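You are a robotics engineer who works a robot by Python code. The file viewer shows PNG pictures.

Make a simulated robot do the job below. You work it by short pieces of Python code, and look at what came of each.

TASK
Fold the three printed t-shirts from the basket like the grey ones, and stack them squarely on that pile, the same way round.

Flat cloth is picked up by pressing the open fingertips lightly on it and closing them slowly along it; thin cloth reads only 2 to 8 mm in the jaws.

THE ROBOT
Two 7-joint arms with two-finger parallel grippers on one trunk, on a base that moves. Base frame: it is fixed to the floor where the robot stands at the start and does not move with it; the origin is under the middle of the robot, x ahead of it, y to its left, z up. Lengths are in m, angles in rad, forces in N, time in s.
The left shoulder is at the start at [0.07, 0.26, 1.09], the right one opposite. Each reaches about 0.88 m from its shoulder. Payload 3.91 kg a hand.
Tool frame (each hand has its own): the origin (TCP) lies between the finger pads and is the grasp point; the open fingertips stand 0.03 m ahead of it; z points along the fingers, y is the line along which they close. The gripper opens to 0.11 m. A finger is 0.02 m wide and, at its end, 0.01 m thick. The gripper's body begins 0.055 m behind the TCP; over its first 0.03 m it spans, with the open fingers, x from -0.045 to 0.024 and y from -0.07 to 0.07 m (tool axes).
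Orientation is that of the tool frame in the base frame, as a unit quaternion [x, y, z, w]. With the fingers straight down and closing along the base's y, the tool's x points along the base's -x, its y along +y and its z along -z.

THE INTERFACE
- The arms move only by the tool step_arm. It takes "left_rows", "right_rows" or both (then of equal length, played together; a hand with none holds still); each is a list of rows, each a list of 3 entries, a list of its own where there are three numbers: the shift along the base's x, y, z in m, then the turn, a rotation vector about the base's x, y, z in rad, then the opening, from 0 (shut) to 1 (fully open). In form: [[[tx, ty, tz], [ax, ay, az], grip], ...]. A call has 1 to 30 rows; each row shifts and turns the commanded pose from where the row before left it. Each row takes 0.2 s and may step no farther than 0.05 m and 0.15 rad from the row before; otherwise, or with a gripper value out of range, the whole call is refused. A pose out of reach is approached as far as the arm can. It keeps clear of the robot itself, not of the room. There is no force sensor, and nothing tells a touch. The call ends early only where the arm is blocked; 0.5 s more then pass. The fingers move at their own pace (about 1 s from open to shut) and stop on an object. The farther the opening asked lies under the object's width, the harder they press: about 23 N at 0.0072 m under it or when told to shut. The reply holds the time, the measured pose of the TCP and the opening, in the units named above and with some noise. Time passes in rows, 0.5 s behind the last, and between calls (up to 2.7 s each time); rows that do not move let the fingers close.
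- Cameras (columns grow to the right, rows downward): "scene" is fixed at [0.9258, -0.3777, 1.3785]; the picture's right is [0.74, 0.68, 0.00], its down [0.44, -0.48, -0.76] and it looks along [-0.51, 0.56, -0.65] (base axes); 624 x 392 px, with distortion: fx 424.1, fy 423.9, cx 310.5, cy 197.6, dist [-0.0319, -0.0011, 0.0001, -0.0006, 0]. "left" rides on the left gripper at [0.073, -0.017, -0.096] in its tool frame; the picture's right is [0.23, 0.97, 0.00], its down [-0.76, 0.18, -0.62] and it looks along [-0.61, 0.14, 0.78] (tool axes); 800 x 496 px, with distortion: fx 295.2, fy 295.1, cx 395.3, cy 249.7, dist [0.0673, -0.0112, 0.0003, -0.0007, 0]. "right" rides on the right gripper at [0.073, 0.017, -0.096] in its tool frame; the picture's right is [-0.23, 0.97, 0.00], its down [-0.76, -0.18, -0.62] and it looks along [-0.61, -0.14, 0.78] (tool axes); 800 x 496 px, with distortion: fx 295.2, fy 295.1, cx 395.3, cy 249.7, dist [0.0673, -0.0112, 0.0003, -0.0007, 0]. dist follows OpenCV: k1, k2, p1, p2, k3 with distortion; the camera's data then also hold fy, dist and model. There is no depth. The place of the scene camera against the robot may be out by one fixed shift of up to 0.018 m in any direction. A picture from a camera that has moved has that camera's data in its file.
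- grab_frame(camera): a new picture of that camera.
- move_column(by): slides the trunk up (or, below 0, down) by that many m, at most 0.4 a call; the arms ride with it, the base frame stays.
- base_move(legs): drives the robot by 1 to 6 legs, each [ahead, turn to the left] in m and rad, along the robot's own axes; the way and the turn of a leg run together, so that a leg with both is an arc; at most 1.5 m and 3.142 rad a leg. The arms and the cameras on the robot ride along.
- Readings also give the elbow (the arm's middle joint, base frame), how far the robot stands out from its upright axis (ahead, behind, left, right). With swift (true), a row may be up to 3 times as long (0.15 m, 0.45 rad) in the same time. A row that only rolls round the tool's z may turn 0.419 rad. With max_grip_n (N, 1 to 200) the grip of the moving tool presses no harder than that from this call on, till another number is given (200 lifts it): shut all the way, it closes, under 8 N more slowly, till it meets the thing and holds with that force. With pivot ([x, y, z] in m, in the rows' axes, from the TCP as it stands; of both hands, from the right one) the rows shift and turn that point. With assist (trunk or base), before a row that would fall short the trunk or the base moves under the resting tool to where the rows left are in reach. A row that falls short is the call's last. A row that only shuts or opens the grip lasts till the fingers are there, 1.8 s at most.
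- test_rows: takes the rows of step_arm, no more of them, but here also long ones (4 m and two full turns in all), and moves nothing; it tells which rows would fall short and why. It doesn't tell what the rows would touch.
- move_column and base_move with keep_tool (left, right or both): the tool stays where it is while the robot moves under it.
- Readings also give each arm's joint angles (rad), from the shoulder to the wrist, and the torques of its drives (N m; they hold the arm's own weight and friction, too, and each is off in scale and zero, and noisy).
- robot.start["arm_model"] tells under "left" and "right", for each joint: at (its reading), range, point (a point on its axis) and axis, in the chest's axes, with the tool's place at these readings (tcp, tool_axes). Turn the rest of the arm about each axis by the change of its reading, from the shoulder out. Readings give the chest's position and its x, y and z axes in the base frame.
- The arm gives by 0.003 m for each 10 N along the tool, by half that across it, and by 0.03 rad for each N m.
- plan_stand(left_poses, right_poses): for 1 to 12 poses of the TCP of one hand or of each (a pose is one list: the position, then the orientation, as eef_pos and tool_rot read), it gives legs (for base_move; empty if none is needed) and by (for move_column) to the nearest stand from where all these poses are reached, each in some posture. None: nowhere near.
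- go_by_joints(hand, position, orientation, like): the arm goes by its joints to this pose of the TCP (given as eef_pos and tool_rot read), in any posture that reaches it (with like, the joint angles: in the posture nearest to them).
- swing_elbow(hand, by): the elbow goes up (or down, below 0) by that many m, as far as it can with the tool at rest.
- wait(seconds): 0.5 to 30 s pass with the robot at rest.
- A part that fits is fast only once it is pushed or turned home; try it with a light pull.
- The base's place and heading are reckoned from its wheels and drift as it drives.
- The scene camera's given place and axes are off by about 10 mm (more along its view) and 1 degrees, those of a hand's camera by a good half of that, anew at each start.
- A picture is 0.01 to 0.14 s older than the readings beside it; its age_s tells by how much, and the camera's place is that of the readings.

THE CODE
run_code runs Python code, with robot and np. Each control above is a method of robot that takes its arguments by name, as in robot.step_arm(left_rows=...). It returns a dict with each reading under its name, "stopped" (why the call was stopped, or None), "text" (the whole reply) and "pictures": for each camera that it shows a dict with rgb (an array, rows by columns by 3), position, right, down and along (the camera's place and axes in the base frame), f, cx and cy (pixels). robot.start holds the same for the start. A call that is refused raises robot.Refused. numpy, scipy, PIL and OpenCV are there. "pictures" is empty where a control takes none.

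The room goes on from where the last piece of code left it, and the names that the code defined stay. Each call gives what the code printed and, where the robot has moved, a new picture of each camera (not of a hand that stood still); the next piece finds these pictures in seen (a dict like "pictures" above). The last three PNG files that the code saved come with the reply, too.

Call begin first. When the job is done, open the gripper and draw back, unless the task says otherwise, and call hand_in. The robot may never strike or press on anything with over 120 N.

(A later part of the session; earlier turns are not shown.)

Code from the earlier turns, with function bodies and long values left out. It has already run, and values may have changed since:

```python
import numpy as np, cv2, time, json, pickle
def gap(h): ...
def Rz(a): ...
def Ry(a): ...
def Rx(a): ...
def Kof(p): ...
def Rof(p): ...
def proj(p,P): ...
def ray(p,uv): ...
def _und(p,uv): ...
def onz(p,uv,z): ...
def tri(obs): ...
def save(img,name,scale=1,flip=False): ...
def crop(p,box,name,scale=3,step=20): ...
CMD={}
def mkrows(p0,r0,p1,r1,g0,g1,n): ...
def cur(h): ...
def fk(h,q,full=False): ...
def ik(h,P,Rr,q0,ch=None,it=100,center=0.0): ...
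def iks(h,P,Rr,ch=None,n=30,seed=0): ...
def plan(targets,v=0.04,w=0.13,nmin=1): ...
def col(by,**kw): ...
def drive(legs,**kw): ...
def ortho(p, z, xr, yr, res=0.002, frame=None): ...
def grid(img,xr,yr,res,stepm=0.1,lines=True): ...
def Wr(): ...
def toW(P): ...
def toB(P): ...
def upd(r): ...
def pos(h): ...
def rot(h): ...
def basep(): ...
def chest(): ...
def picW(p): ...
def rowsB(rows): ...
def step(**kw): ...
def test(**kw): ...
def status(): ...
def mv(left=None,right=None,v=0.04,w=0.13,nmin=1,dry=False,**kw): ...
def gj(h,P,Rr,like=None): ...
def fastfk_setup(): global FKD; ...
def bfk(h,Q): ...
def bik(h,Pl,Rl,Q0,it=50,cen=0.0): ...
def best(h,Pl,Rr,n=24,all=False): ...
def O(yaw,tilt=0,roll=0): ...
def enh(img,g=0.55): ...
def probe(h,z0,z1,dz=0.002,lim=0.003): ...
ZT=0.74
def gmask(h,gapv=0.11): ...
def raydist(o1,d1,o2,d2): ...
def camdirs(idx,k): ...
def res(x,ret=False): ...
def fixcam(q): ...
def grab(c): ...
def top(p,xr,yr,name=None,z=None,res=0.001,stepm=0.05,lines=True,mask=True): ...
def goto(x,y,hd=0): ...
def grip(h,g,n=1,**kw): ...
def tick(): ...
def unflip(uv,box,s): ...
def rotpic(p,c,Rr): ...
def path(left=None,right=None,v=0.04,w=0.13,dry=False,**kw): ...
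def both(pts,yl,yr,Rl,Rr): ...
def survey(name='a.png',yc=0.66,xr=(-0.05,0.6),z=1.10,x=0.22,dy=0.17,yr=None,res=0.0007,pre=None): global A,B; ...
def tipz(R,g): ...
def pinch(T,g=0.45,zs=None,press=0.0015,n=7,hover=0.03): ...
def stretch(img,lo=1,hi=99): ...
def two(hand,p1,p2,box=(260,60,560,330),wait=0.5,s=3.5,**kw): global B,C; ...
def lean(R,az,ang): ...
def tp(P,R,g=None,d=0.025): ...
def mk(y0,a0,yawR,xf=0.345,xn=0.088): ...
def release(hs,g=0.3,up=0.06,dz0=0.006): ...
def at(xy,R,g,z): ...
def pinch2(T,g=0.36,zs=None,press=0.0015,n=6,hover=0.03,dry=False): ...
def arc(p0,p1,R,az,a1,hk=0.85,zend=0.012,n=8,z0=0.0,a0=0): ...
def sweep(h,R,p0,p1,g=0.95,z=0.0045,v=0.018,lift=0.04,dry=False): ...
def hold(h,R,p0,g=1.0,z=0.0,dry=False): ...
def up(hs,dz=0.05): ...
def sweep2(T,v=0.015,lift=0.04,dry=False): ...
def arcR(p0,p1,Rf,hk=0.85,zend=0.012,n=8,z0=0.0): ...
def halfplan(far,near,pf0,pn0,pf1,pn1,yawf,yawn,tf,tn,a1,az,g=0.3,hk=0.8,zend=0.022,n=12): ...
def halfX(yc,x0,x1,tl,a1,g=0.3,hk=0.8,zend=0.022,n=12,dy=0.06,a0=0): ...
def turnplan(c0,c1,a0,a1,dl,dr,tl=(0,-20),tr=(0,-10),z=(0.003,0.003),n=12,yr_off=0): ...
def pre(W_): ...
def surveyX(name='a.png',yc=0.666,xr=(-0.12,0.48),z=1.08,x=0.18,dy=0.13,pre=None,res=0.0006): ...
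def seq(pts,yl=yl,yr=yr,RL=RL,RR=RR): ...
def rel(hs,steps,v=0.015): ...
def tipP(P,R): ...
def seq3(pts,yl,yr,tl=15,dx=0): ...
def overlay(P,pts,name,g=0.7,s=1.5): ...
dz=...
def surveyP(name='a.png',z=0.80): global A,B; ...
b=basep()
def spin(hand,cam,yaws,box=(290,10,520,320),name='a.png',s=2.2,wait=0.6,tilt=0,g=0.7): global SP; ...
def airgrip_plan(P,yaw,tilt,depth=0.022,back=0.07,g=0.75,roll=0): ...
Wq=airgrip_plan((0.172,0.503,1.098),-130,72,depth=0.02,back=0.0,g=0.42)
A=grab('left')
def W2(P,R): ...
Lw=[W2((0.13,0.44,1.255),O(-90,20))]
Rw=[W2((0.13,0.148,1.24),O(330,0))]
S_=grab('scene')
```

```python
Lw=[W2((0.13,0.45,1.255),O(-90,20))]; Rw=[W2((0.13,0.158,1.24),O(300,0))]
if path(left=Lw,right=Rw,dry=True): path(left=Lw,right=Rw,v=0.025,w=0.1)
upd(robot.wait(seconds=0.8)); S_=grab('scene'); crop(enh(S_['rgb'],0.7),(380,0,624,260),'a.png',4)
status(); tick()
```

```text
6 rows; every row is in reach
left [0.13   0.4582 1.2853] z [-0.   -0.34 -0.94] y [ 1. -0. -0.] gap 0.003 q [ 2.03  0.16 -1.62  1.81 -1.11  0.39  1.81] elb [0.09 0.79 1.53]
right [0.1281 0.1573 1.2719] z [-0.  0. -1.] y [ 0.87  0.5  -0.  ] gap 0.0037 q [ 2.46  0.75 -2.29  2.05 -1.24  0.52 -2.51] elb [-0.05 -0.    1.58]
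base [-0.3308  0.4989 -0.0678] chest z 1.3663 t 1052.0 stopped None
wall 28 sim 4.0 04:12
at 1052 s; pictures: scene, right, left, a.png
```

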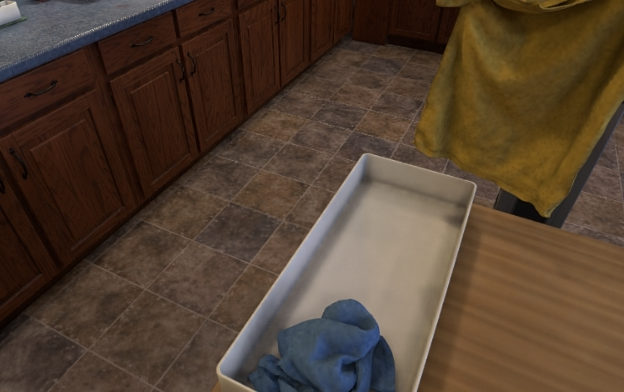

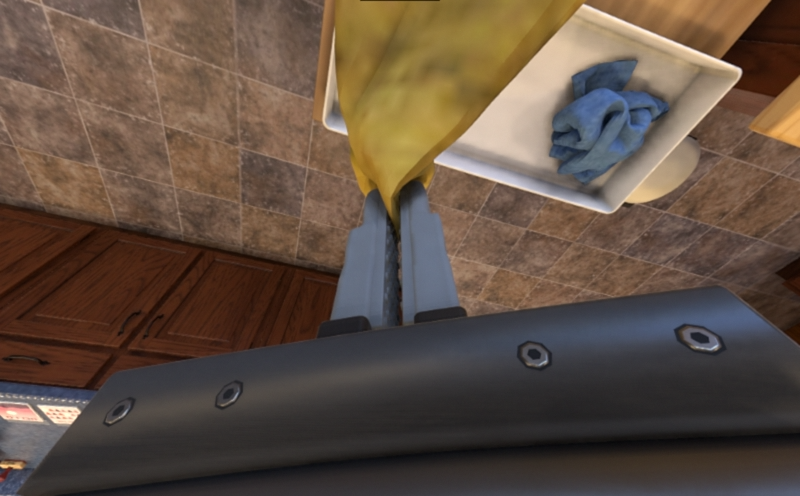

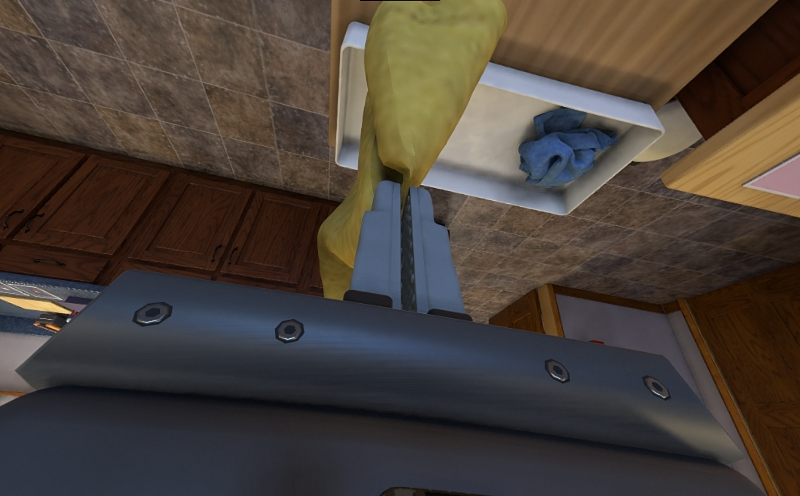

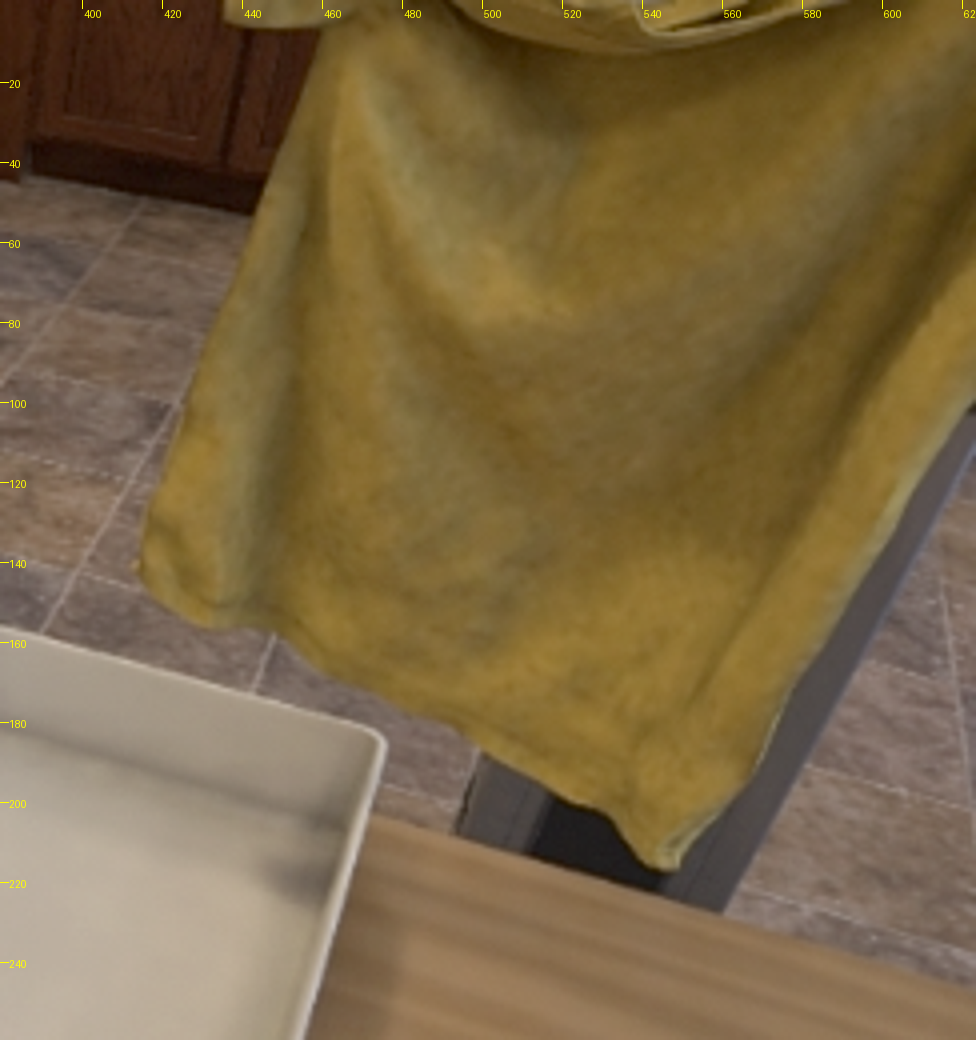

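```python
def layY(y0,y1,xl,xr,Rl,Rr,a0,a1,dz=0,h0=0.40,n=6,zend=0.02,dyr=0.0):
    Lw=[];Rw=[]
    for i in range(n+1):
        s=i/n; y=y0+(y1-y0)*s; z=ZT+dz+h0+(zend-h0)*s; a=a0+(a1-a0)*s
        Lw.append(W2((xl,y,z),lean(Rl,-90,a))); Rw.append(W2((xr,y+dyr,z),lean(Rr,-90,a)))
    return Lw,Rw
b=basep(); dz=chest()[2]-1.11 if hasattr(chest(),'__len__') else chest()-1.11
print(dz)
mid=dict(left=[W2((0.25,0.47,1.30),O(-120,10))],right=[W2((0.10,0.22,1.29),O(280,0))])
for y0,y1,a0,a1 in [(-0.30,0.13,30,20),(-0.25,0.18,30,10),(-0.25,0.18,30,0),(-0.35,0.08,30,30)]:
    Lw,Rw=layY(b[1]+y0,b[1]+y1,0.34,0.052,O(-170,-15),O(240,0),a0,a1,dz=dz)
    print(y0,y1,a0,a1,end=' '); path(left=mid['left']+Lw,right=mid['right']+Rw,dry=True)
```

```text
Traceback (most recent call last):
  File "code166", line 7, in <module>
    b=basep(); dz=chest()[2]-1.11 if hasattr(chest(),'__len__') else chest()-1.11
                  ~~~~~~~^^^
IndexError: tuple index out of range
at 1052 s; pictures: none, as the robot has not moved
```

```python
print(chest())
dz=1.366-1.11
mid=dict(left=[W2((0.25,0.47,1.30),O(-120,10))],right=[W2((0.10,0.22,1.29),O(280,0))])
for y0,y1,a0,a1 in [(-0.30,0.13,30,20),(-0.25,0.18,30,10),(-0.25,0.18,30,0),(-0.35,0.08,30,30)]:
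    Lw,Rw=layY(b[1]+y0,b[1]+y1,0.34,0.052,O(-170,-15),O(240,0),a0,a1,dz=dz)
    print(y0,y1,a0,a1,end=' '); path(left=mid['left']+Lw,right=mid['right']+Rw,dry=True)
```

```text
(array([-0.3226,  0.4984,  1.3663]), array([[ 1.    ,  0.0014,  0.0002],
       [-0.0014,  1.    , -0.0003],
       [-0.0002,  0.0002,  1.    ]]))
-0.3 0.13 30 20 31 rows; left hand would fall short: row 4, 5, 6, 7, 8, 9 (row 4: the arm would meet the robot's body; short by 0.048 m and 0.157 rad; another posture of the arm reaches the last pose; with assist the robot looks for a place from which the rows are in reach)
right hand would fall short: row 13, 14, 15, 16 (row 13: the arm would meet the robot's body; short by 0.03 m and 0.017 rad; no clear posture reaches the last pose from here; with assist the robot looks for a place from which the rows are in reach)
-0.25 0.18 30 10 31 rows; left hand would fall short: row 4, 5, 6, 7, 8 (row 4: the arm would meet the robot's body; short by 0.023 m and 0.087 rad; another posture of the arm reaches the last pose; with assist the robot looks for a place from which the rows are in reach)
right hand would fall short: row 13, 14, 15, 16 (row 13: the arm would meet the robot's body; short by 0.042 m and 0.017 rad; no clear posture reaches the last pose from here; with assist the robot looks for a place from which the rows are in reach)
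-0.25 0.18 30 0 31 rows; left hand would fall short: row 4, 5, 6, 7, 8, 9 (row 4: the arm would meet the robot's body; short by 0.023 m and 0.087 rad; another posture of the arm reaches the last pose; with assist the robot looks for a place from which the rows are in reach)
right hand would fall short: row 15, 16 (row 15: joint 2, 5 at its end (1 is at the shoulder); short by 0.025 m and 0.017 rad; no clear posture reaches the last pose from here; with assist the robot looks for a place from which the rows are in reach)
-0.35 0.08 30 30 32 rows; left hand would fall short: row 4, 5, 6, 7, 8, 9, 10 (row 4: the arm would meet the robot's body; short by 0.056 m and 0.157 rad; another posture of the arm reaches the last pose; with assist the robot looks for a place from which the rows are in reach)
right hand would fall short: row 14, 15, 16 (row 14: the arm would meet the robot's body; short by 0.043 m and 0.0 rad; no clear posture reaches the last pose from here; with assist the robot looks for a place from which the rows are in reach)
at 1055 s; pictures: scene
```

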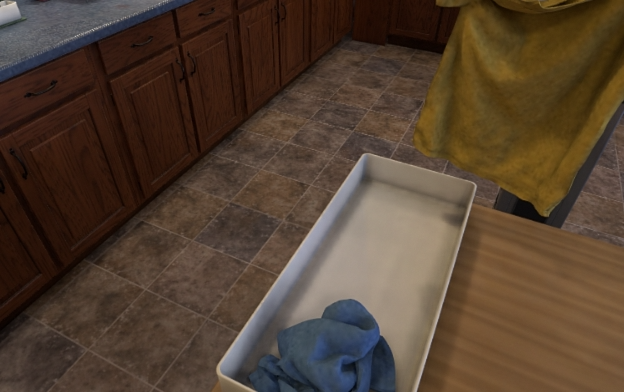

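```python
def layY(y0,y1,xl,xr,Rl,Rr,al,ar,dz=0,h0=0.40,n=6,zend=0.02,dyr=0.0):
    Lw=[];Rw=[]
    for i in range(n+1):
        s=i/n; y=y0+(y1-y0)*s; z=ZT+dz+h0+(zend-h0)*s
        Lw.append(W2((xl,y,z),lean(Rl,-90,al[0]+(al[1]-al[0])*s))); Rw.append(W2((xr,y+dyr,z),lean(Rr,-90,ar[0]+(ar[1]-ar[0])*s)))
    return Lw,Rw
mid=dict(left=[W2((0.25,0.55,1.30),O(-120,10))],right=[W2((0.10,0.31,1.29),O(280,0))])
for y0,y1,al,ar,xr in [(-0.15,0.28,(30,20),(0,-40),0.06),(-0.12,0.31,(30,20),(0,-45),0.06),(-0.15,0.28,(30,20),(0,-40),0.08),(-0.18,0.25,(40,20),(0,-35),0.08)]:
    Lw,Rw=layY(b[1]+y0,b[1]+y1,xr+0.288,xr,O(-170,-15),O(240,0),al,ar,dz=dz)
    print(y0,y1,al,ar,end=' '); path(left=mid['left']+Lw,right=mid['right']+Rw,dry=True)
```

```text
-0.15 0.28 (30, 20) (0, -40) 31 rows; every row is in reach
-0.12 0.31 (30, 20) (0, -45) 31 rows; every row is in reach
-0.15 0.28 (30, 20) (0, -40) 31 rows; every row is in reach
-0.18 0.25 (40, 20) (0, -35) 31 rows; every row is in reach
at 1055 s; pictures: scene
```

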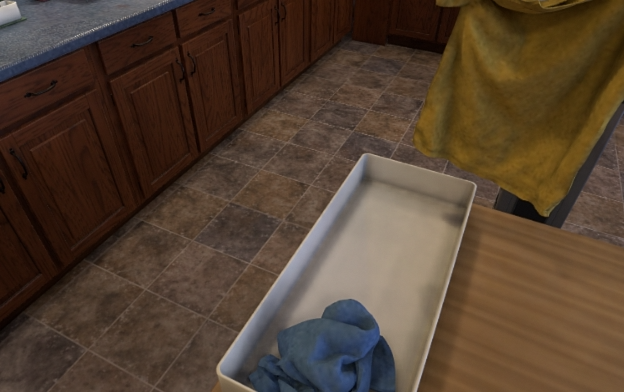

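```python
path(left=[W2((0.14,0.62,1.30),O(-100,15))],right=[W2((0.12,0.33,1.285),O(300,0))],v=0.025)
b=basep(); drive([[0,np.radians(90-b[2])],[0.64-b[1],0],[0,np.radians(-90)]]); b=basep(); print(b)
Lw,Rw=layY(b[1]-0.18,b[1]+0.25,0.343,0.055,O(-170,-15),O(240,0),(40,20),(0,-35),dz=0.17)
mid=dict(left=[W2((0.26,b[1]+0.05,1.30),O(-125,10))],right=[W2((0.09,b[1]-0.18,1.29),O(275,0))])
ok=path(left=mid['left']+Lw[:1],right=mid['right']+Rw[:1],dry=True)
if ok: path(left=mid['left']+Lw[:1],right=mid['right']+Rw[:1],v=0.025,w=0.1)
status(); tick()
```

```text
[-0.3239  0.6397  2.1095]
12 rows; every row is in reach
left [0.3361 0.4763 1.332 ] z [ 0.26 -0.59 -0.77] y [ 0.18 -0.75  0.63] gap 0.0029 q [ 2.03 -0.25 -2.    0.84 -0.61  0.6   0.23] elb [0.07 0.79 1.52]
right [0.0534 0.4585 1.3391] z [ 0. -0. -1.] y [ 0.87 -0.5   0.  ] gap 0.0037 q [ 2.52  0.54 -1.9   2.28 -1.17  0.72 -0.83] elb [-0.03  0.22  1.64]
base [-0.3239  0.6397  2.2241] chest z 1.3656 t 1072.6 stopped None
wall 146 sim 20.6 04:14
at 1073 s; pictures: scene, right, left
```

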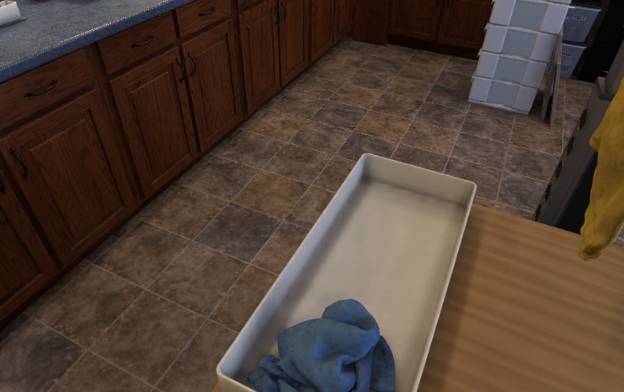

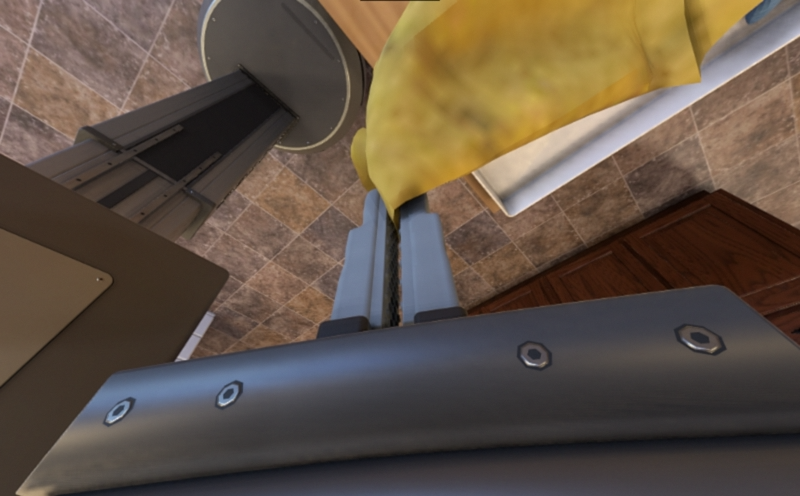

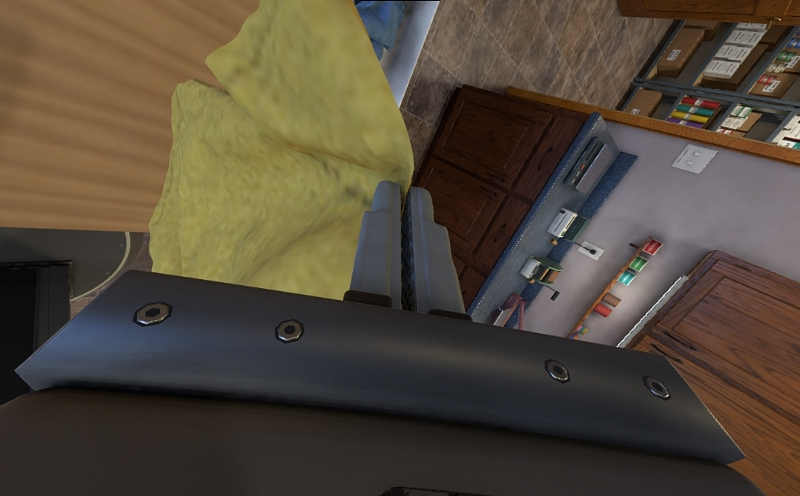

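```python
Lw,Rw=layY(b[1]-0.18,b[1]+0.25,0.343,0.055,O(-170,-15),O(240,0),(40,20),(0,-35),dz=0.255,h0=0.42)
ok=path(left=Lw,right=Rw,dry=True)
if ok:
    path(left=Lw[:1],right=Rw[:1],v=0.03); col(-0.255); CMD.clear()
    Lw,Rw=layY(b[1]-0.18,b[1]+0.25,0.343,0.055,O(-170,-15),O(240,0),(40,20),(0,-35),dz=0,h0=0.42)
    path(left=Lw,right=Rw,v=0.035,w=0.1)
status(); tick()
```

```text
21 rows; every row is in reach
left [0.3358 0.8975 0.7887] z [ 0.25 -0.29 -0.92] y [ 0.17 -0.93  0.34] gap 0.0029 q [ 1.7   0.49 -2.2   1.32 -0.64  0.23 -0.43] elb [0.08 1.07 1.14]
right [0.0561 0.8734 0.7814] z [-0.    0.58 -0.82] y [ 0.87 -0.4  -0.29] gap 0.0037 q [ 1.58 -0.25 -2.02  1.62 -0.54 -0.2  -0.78] elb [0.11 0.52 1.1 ]
base [-0.3239  0.6397  2.2241] chest z 1.1122 t 1084.0 stopped None
wall 59 sim 11.4 04:15
at 1084 s; pictures: scene, right, left
```

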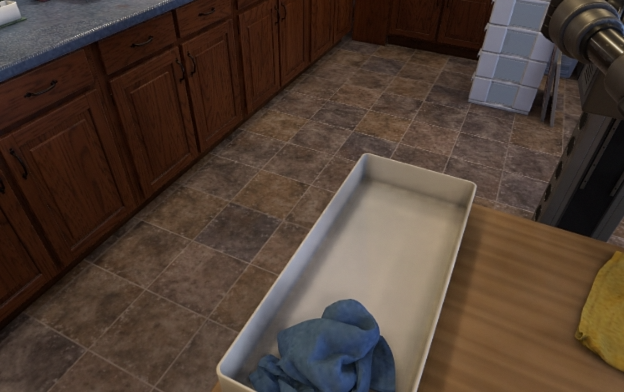

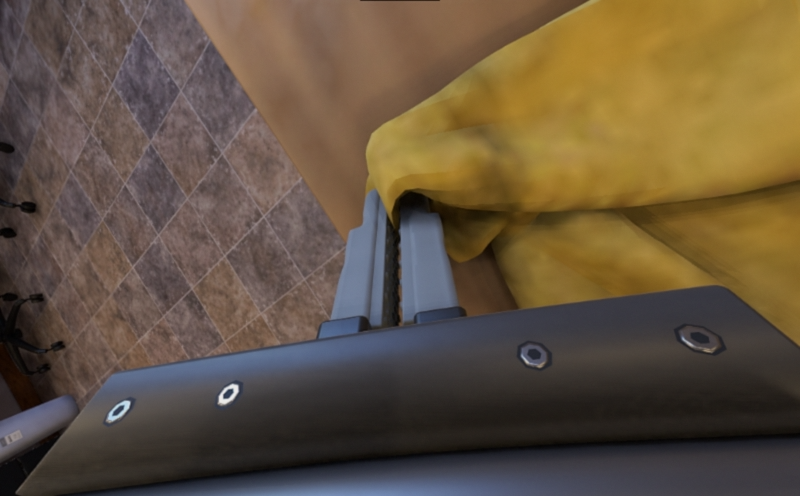

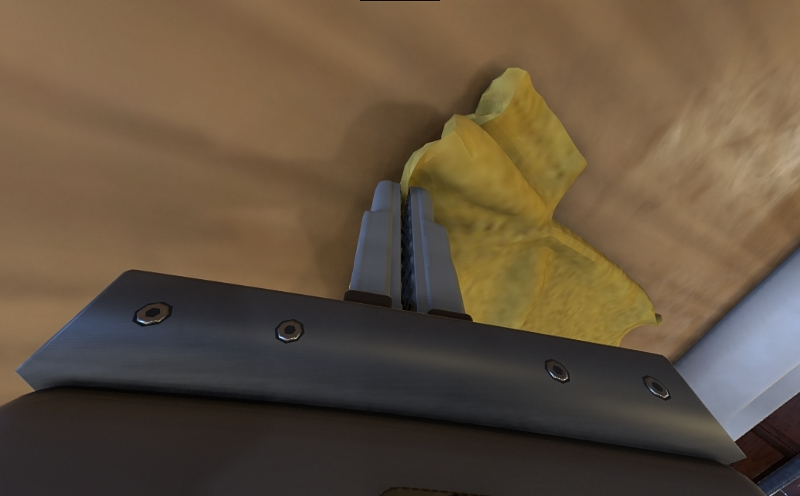

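```python
rel(['left','right'],[((0,0,0.0),0.3),((0,0,0.0),0.3),((0,0.01,0.07),0.3)],v=0.025)
def surveyY(name='a.png',yc=0.71,pre=None): survey(name,yc=yc,xr=(-0.05,0.55),z=1.10,x=0.2,dy=0.15,yr=(yc-0.3,yc+0.3),res=0.0006,pre=pre)
surveyY(pre=[([0.28,0.93,0.98],O(-135,-5),1.0),([0.1,0.66,0.98],O(170,0),1.0)])
status(); tick()
```

```text
left [0.202  0.8582 1.1007] z [ 0.02  0.13 -0.99] y [ 0.98 -0.18 -0.01] gap 0.1097 q [ 2.45  0.21 -2.26  1.6  -1.27  0.77  0.95] elb [-0.01  0.97  1.38]
right [0.1993 0.5577 1.0965] z [ 0.02 -0.14 -0.99] y [-0.98 -0.18  0.  ] gap 0.1098 q [ 2.41  0.02 -2.15  1.52 -1.27  0.83  1.17] elb [0.02 0.41 1.38]
base [-0.3239  0.6397  2.2241] chest z 1.1109 t 1091.6 stopped None
wall 30 sim 7.6 04:16
at 1092 s; pictures: scene, right, left, a.png
```

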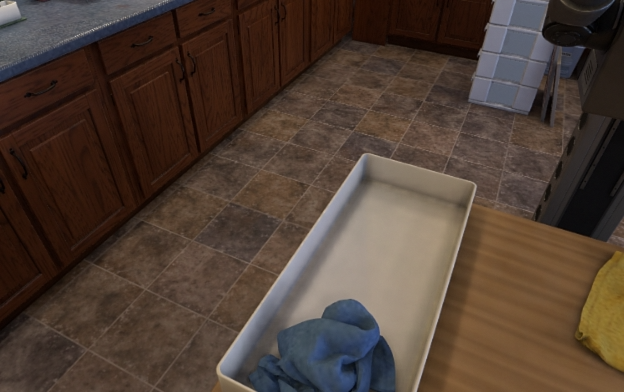

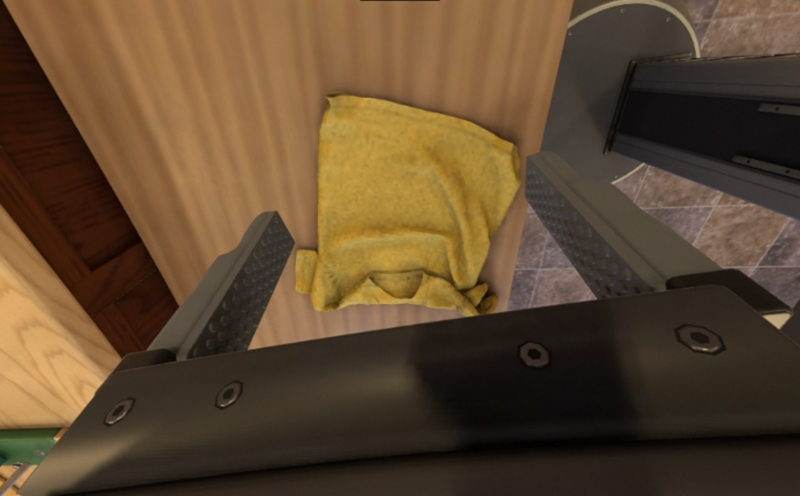

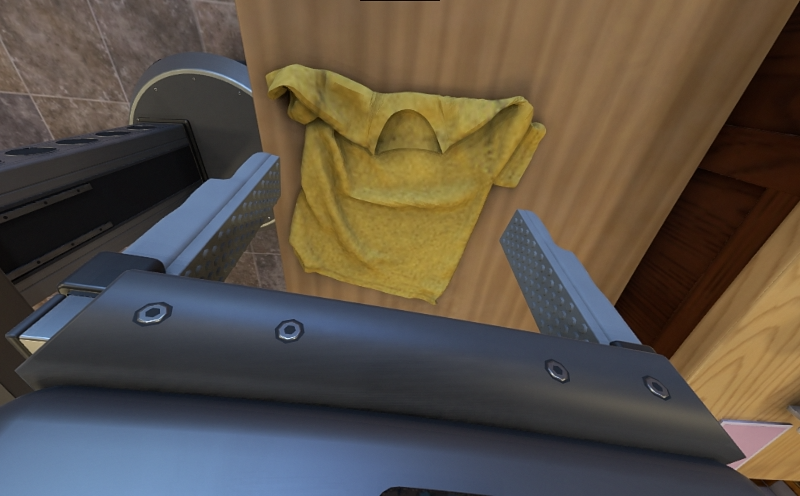

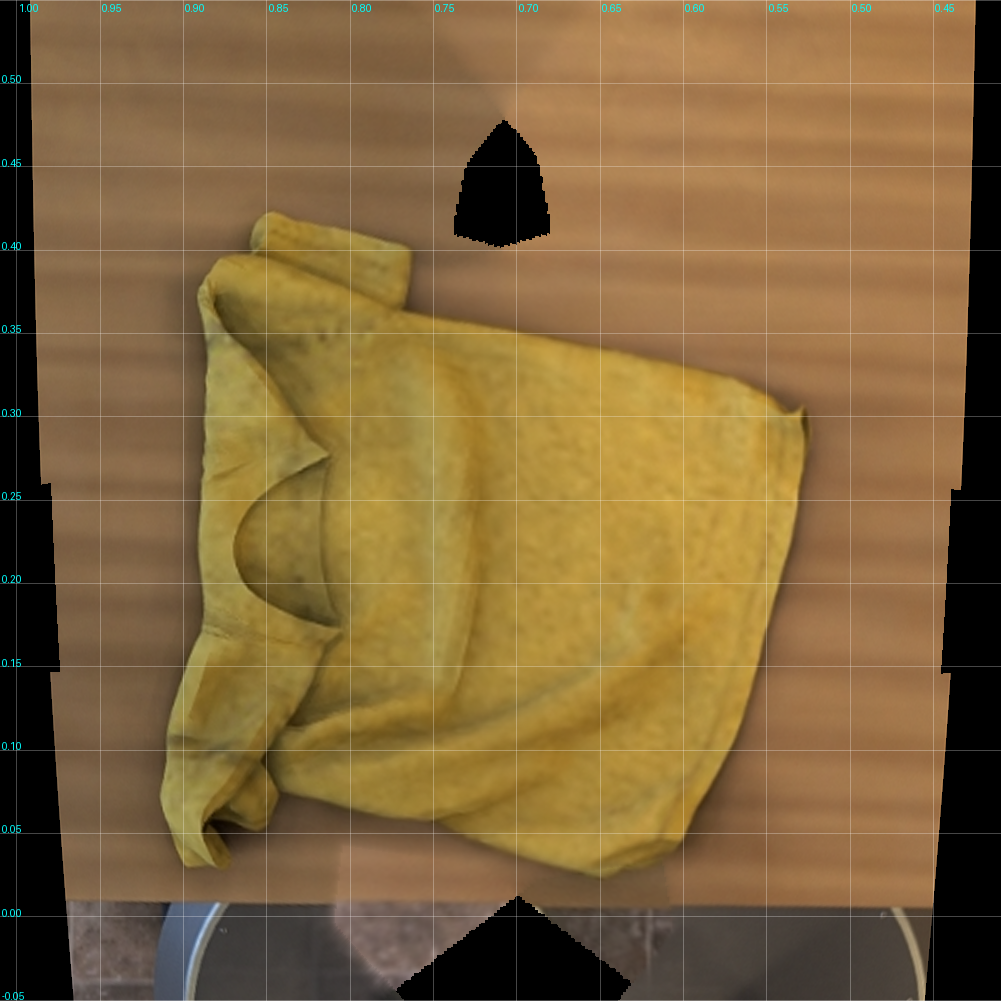

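```python
RR=O(78,30); RL=O(-100,0)
hold('right',RR,(0.18,0.595),g=1.0,z=0.0)
ok=sweep('left',RL,(0.203,0.70),(0.255,1.005),g=0.95,z=0.0045,v=0.016,dry=True)
if ok: sweep('left',RL,(0.203,0.70),(0.255,1.005),g=0.95,z=0.0045,v=0.016)
up(['right'],0.04)
surveyY(yc=0.75)
status(); tick()
```

```text
33 rows; every row is in reach
left [0.2017 0.9008 1.1002] z [ 0.02  0.14 -0.99] y [ 0.99 -0.17 -0.01] gap 0.1101 q [ 2.44  0.3  -2.27  1.61 -1.33  0.73  0.86] elb [-0.02  1.    1.38]
right [0.1971 0.5985 1.0969] z [ 0.02 -0.13 -0.99] y [-0.98 -0.18 -0.  ] gap 0.1098 q [ 2.4  -0.06 -2.13  1.44 -1.27  0.86  1.19] elb [0.02 0.44 1.38]
base [-0.3239  0.6397  2.2241] chest z 1.1116 t 1106.4 stopped None
wall 70 sim 14.8 04:17
at 1106 s; pictures: scene, right, left, a.png
```

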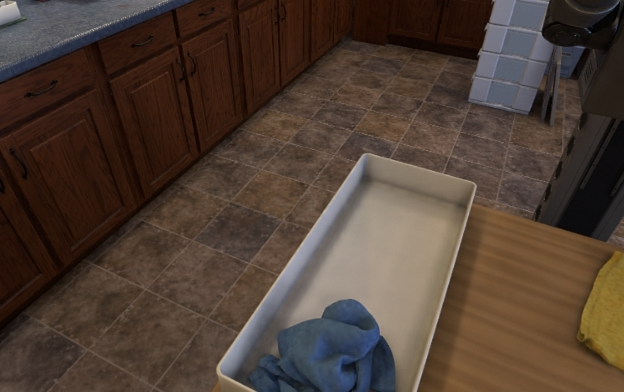

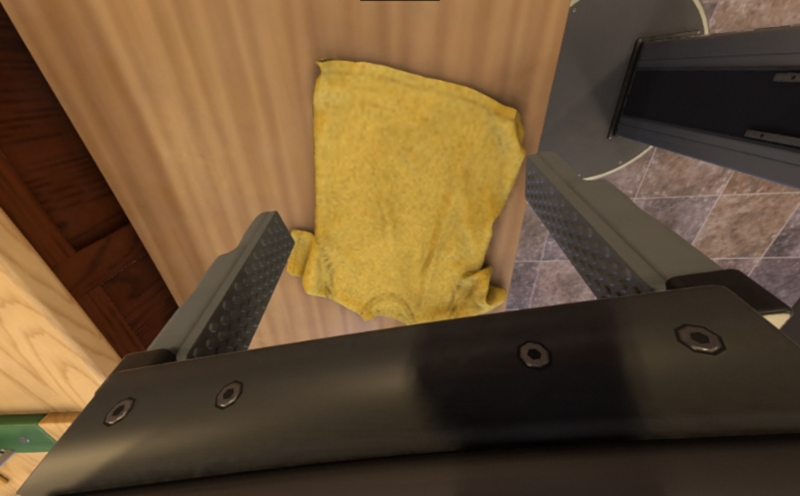

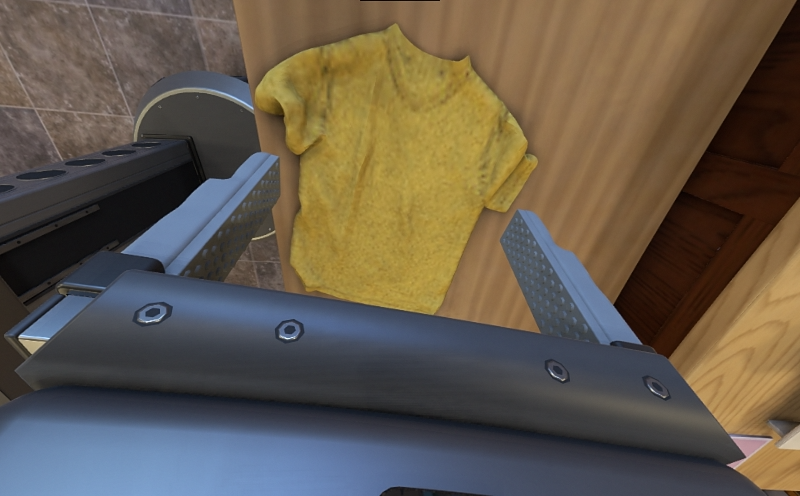

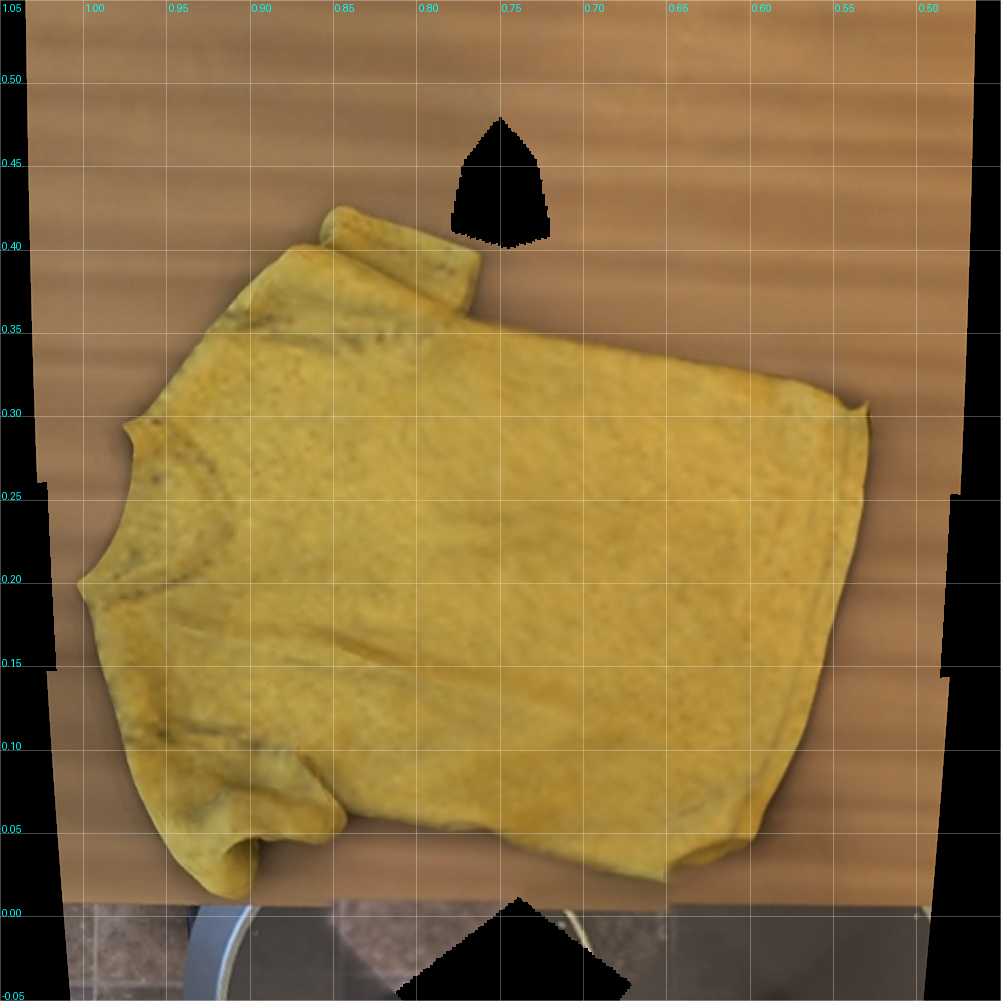

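```python
path(left=[([0.05,0.93,0.87],O(-100,0),1.0)],right=[([0.10,0.56,0.84],O(105,15),1.0)],v=0.048,w=0.145)
A=grab('left');B=grab('right'); save(enh(A['rgb'],0.9)[0:320,180:620],'a.png',2.3,True); save(enh(B['rgb'],0.9)[20:340,60:620],'b.png',2,True)
status(); tick()
```

```text
left [0.0521 0.9309 0.8692] z [-0. -0. -1.] y [ 0.98 -0.17 -0.  ] gap 0.1101 q [ 2.07  0.7  -2.21  2.38 -1.09  0.05  1.37] elb [0.01 1.14 1.24]
right [0.1006 0.5589 0.8381] z [-0.07  0.25 -0.97] y [-0.96 -0.26  0.  ] gap 0.1098 q [ 1.85  0.38 -2.06  2.11 -0.85  0.06  1.46] elb [0.11 0.28 1.2 ]
base [-0.3239  0.6397  2.2241] chest z 1.1119 t 1108.9 stopped None
wall 174 sim 2.5 04:20
at 1109 s; pictures: scene, right, left, a.png, b.png
```

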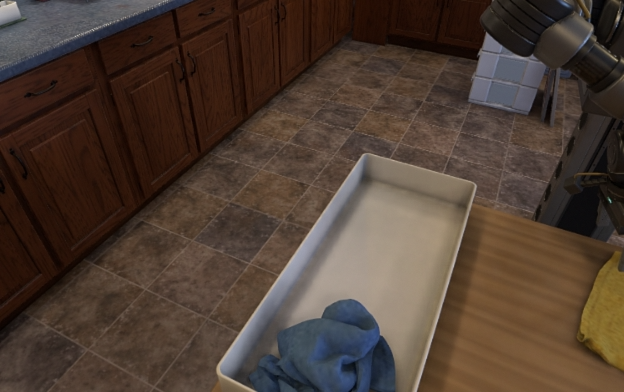

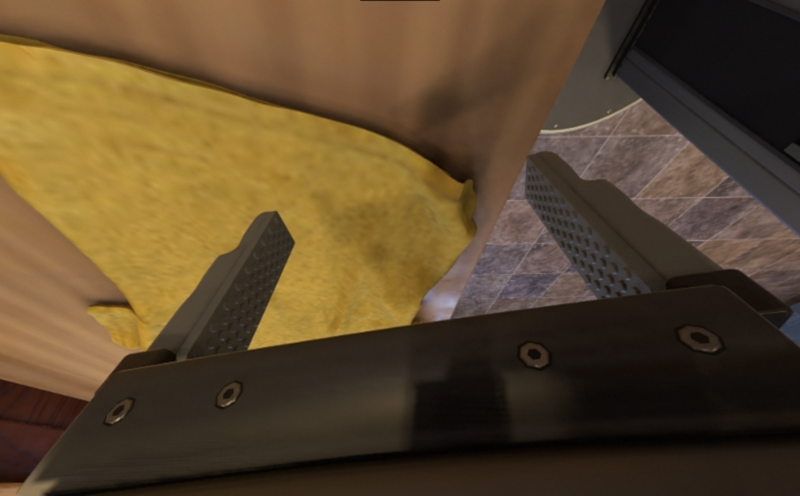

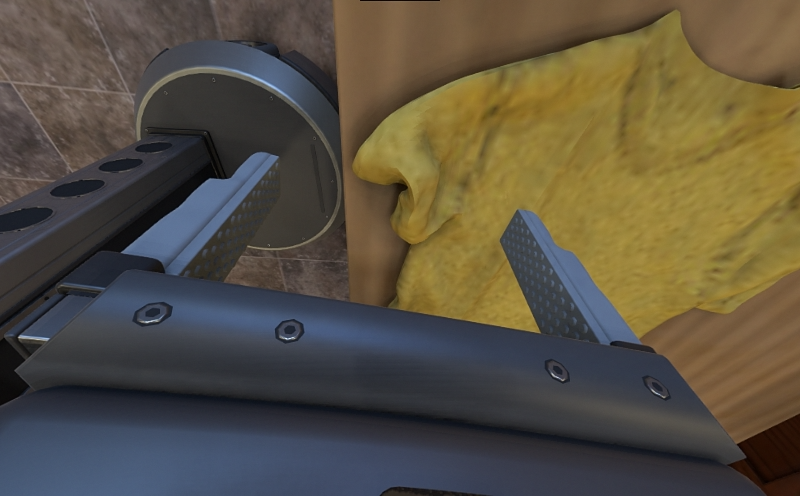

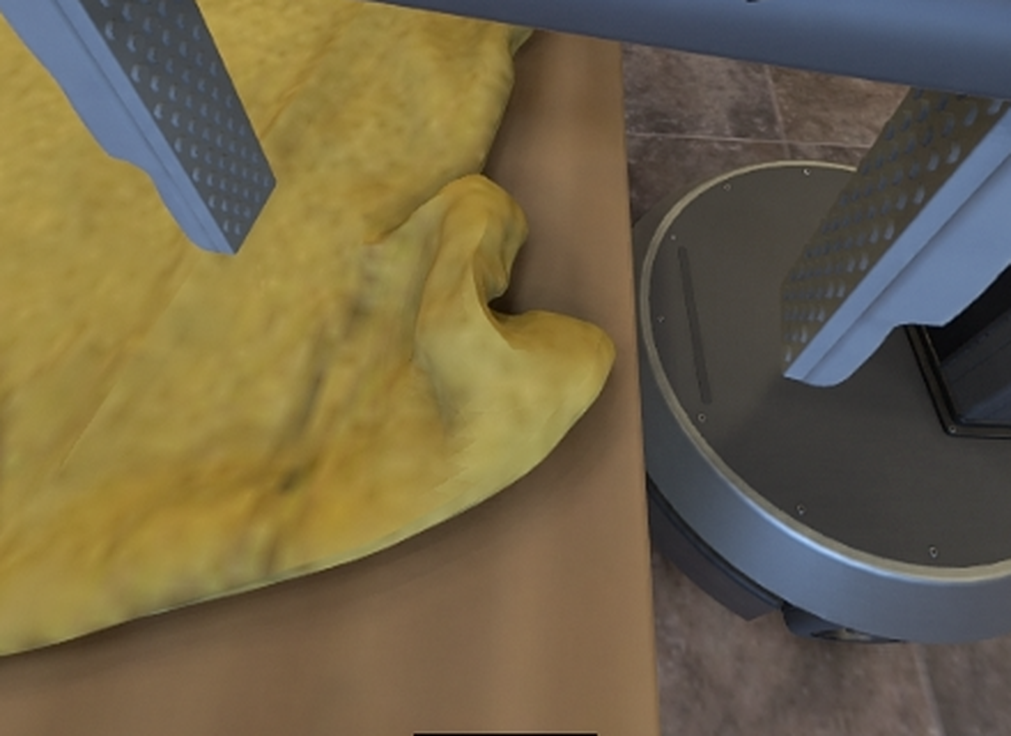

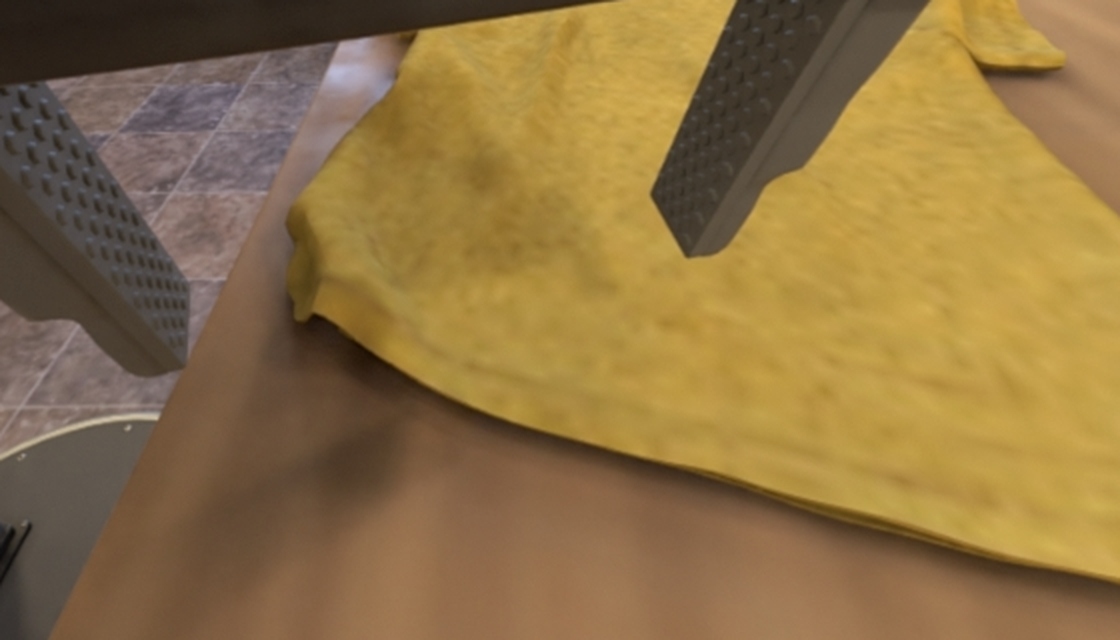

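```python
class SF:
    def __init__(s,H,az,nsign):
        s.H=np.array(H,float); s.az=az; s.u=np.array([np.cos(np.radians(az)),np.sin(np.radians(az))]); s.naz=az+90*nsign; s.n=np.array([np.cos(np.radians(s.naz)),np.sin(np.radians(s.naz))])
    def __call__(s,u,n): return tuple(s.H+s.u*u+s.n*n)
    def inv(s,p): d=np.array(p[:2])-s.H; return round(d@s.u,3),round(d@s.n,3)
F=SF((0.163,0.556),79.3,-1); a_n=F.naz   # n points to the far side
RL=O(a_n-90,0);RR=O(a_n+90,0)
T={'left':(F(0.342,-0.165),RL,a_n+180),'right':(F(0.055,-0.110),RR,a_n+180)}
G={'left':0.33,'right':0.28}
u_,d_=pinch2(T,g=G,dry=True)
aL=arc(F(0.342,-0.165),F(0.345,-0.018),RL,a_n+180,35,hk=0.9,zend=0.014); aR=arc(F(0.055,-0.110),F(0.052,-0.058),RR,a_n+180,35,hk=1.4,zend=0.012)
ok=path(left=u_['left']+[(d_['left'],RL)]+aL,right=u_['right']+[(d_['right'],RR)]+aR,dry=True)
if ok:
    pinch2(T,g=G,hover=0.04)
    path(left=aL[:4],right=aR[:4],v=0.02)
status(); tick()
```

```text
15 rows; left hand would fall short: row 15 (row 15: joint 3, 5 at its end (1 is at the shoulder); short by 0.024 m and 0.07 rad; the last pose is in reach with the trunk moved by 0.1 m; with assist the robot looks for a place from which the rows are in reach)
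left [0.0521 0.9309 0.8692] z [-0. -0. -1.] y [ 0.98 -0.17 -0.  ] gap 0.1101 q [ 2.07  0.7  -2.21  2.38 -1.09  0.05  1.37] elb [0.01 1.14 1.24]
right [0.1006 0.5589 0.8381] z [-0.07  0.25 -0.97] y [-0.96 -0.26  0.  ] gap 0.1098 q [ 1.85  0.38 -2.06  2.11 -0.85  0.06  1.46] elb [0.11 0.28 1.2 ]
base [-0.3239  0.6397  2.2241] chest z 1.1119 t 1108.9 stopped None
wall 22 sim 0.0 04:20
at 1109 s; pictures: scene
```

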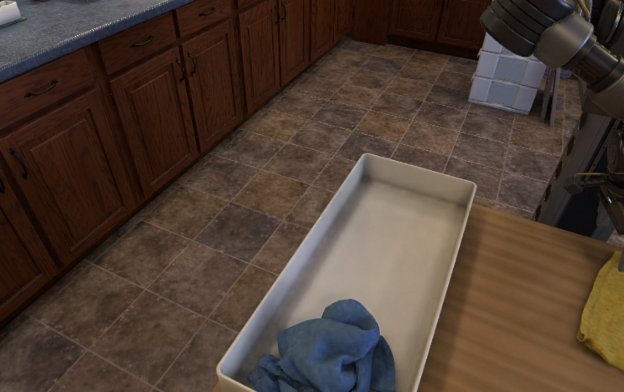

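```python
aL=arc(F(0.342,-0.165),F(0.345,-0.018),RL,a_n+180,26,hk=0.9,zend=0.014)
ok=path(left=u_['left']+[(d_['left'],RL)]+aL,right=u_['right']+[(d_['right'],RR)]+aR,dry=True)
if ok:
    pinch2(T,g=G,hover=0.04)
    path(left=aL[:4],right=aR[:4],v=0.02)
status(); tick()
```

```text
15 rows; every row is in reach
{'left': array([ 0.0028, -0.0009,  0.0043]), 'right': array([ 0.0007, -0.0008,  0.0036])}
gap {'left': 0.0033, 'right': 0.0058}
left [0.1468 0.909  0.8445] z [-0.22  0.04 -0.97] y [ 0.96 -0.18 -0.23] gap 0.0032 q [ 1.88  0.49 -2.13  1.8  -1.23  0.37  1.02] elb [0.06 1.07 1.2 ]
right [0.0991 0.6205 0.8109] z [-0.29  0.06 -0.95] y [-0.94  0.17  0.3 ] gap 0.0048 q [ 1.79  0.08 -2.07  1.77 -0.95  0.41  1.91] elb [0.13 0.39 1.18]
base [-0.3239  0.6397  2.2241] chest z 1.11 t 1116.0 stopped None
wall 64 sim 7.1 04:21
at 1116 s; pictures: scene, right, left
```

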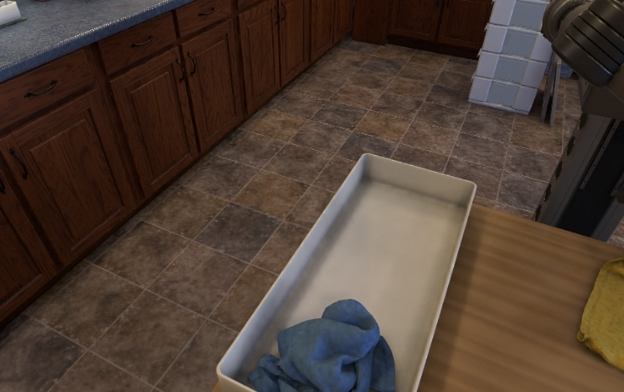

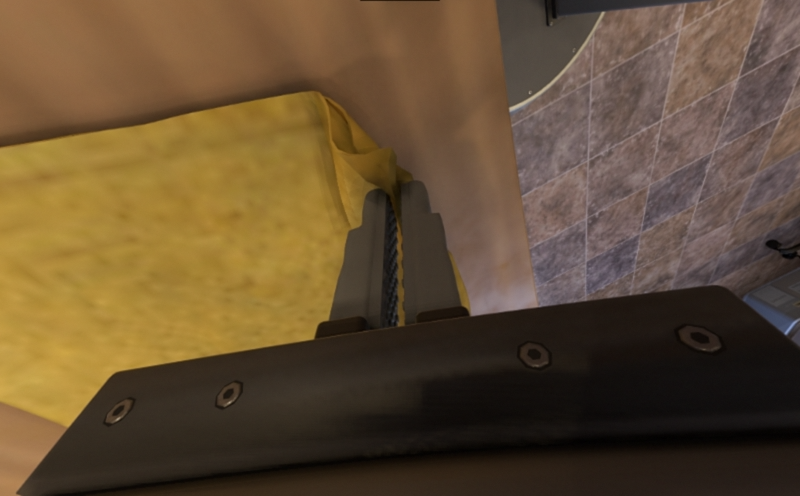

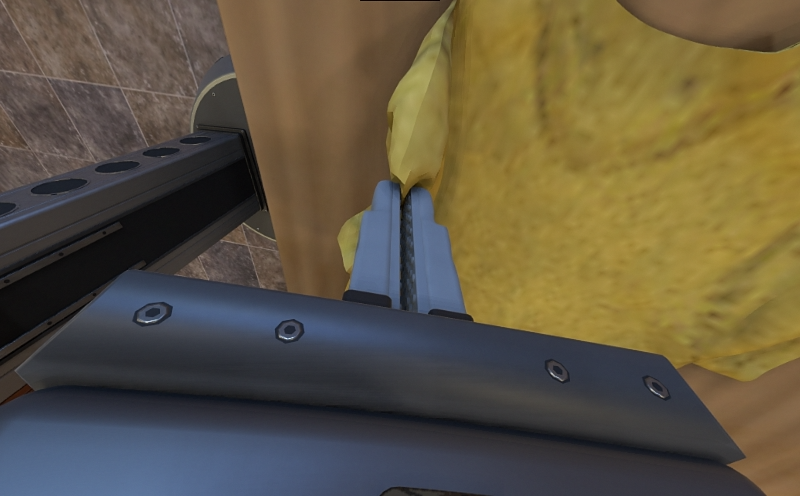

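```python
path(left=aL[4:],right=aR[4:],v=0.02)
def relflap(hs,az,unlean=10):
    d=np.array([np.cos(np.radians(az)),np.sin(np.radians(az)),0]); Z=np.array([0,0,1.0])
    W_={}
    for h in hs:
        p,R=cur(h)[:2]
        W_[h]=[(p+d*0.006+Z*0.006,R,0.2),(None,None,0.2),(p+d*0.022+Z*0.022,lean(R,az,unlean/2),0.2),(p+d*0.025+Z*0.07,lean(R,az,unlean),0.2)]
    return path(**W_,v=0.016)
relflap(['left','right'],a_n,16)
surveyY(yc=0.76)
status(); tick()
```

```text
left [0.2019 0.9112 1.1003] z [ 0.02  0.14 -0.99] y [ 0.98 -0.18 -0.  ] gap 0.1099 q [ 2.45  0.32 -2.28  1.61 -1.33  0.72  0.84] elb [-0.02  1.01  1.38]
right [0.2005 0.6101 1.0974] z [ 0.02 -0.13 -0.99] y [-0.98 -0.18  0.01] gap 0.1101 q [ 2.44 -0.12 -2.22  1.42 -1.15  0.93  1.24] elb [0.01 0.46 1.38]
base [-0.324   0.6398  2.2241] chest z 1.1124 t 1123.1 stopped None
wall 47 sim 7.1 04:22
at 1123 s; pictures: scene, right, left, a.png
```

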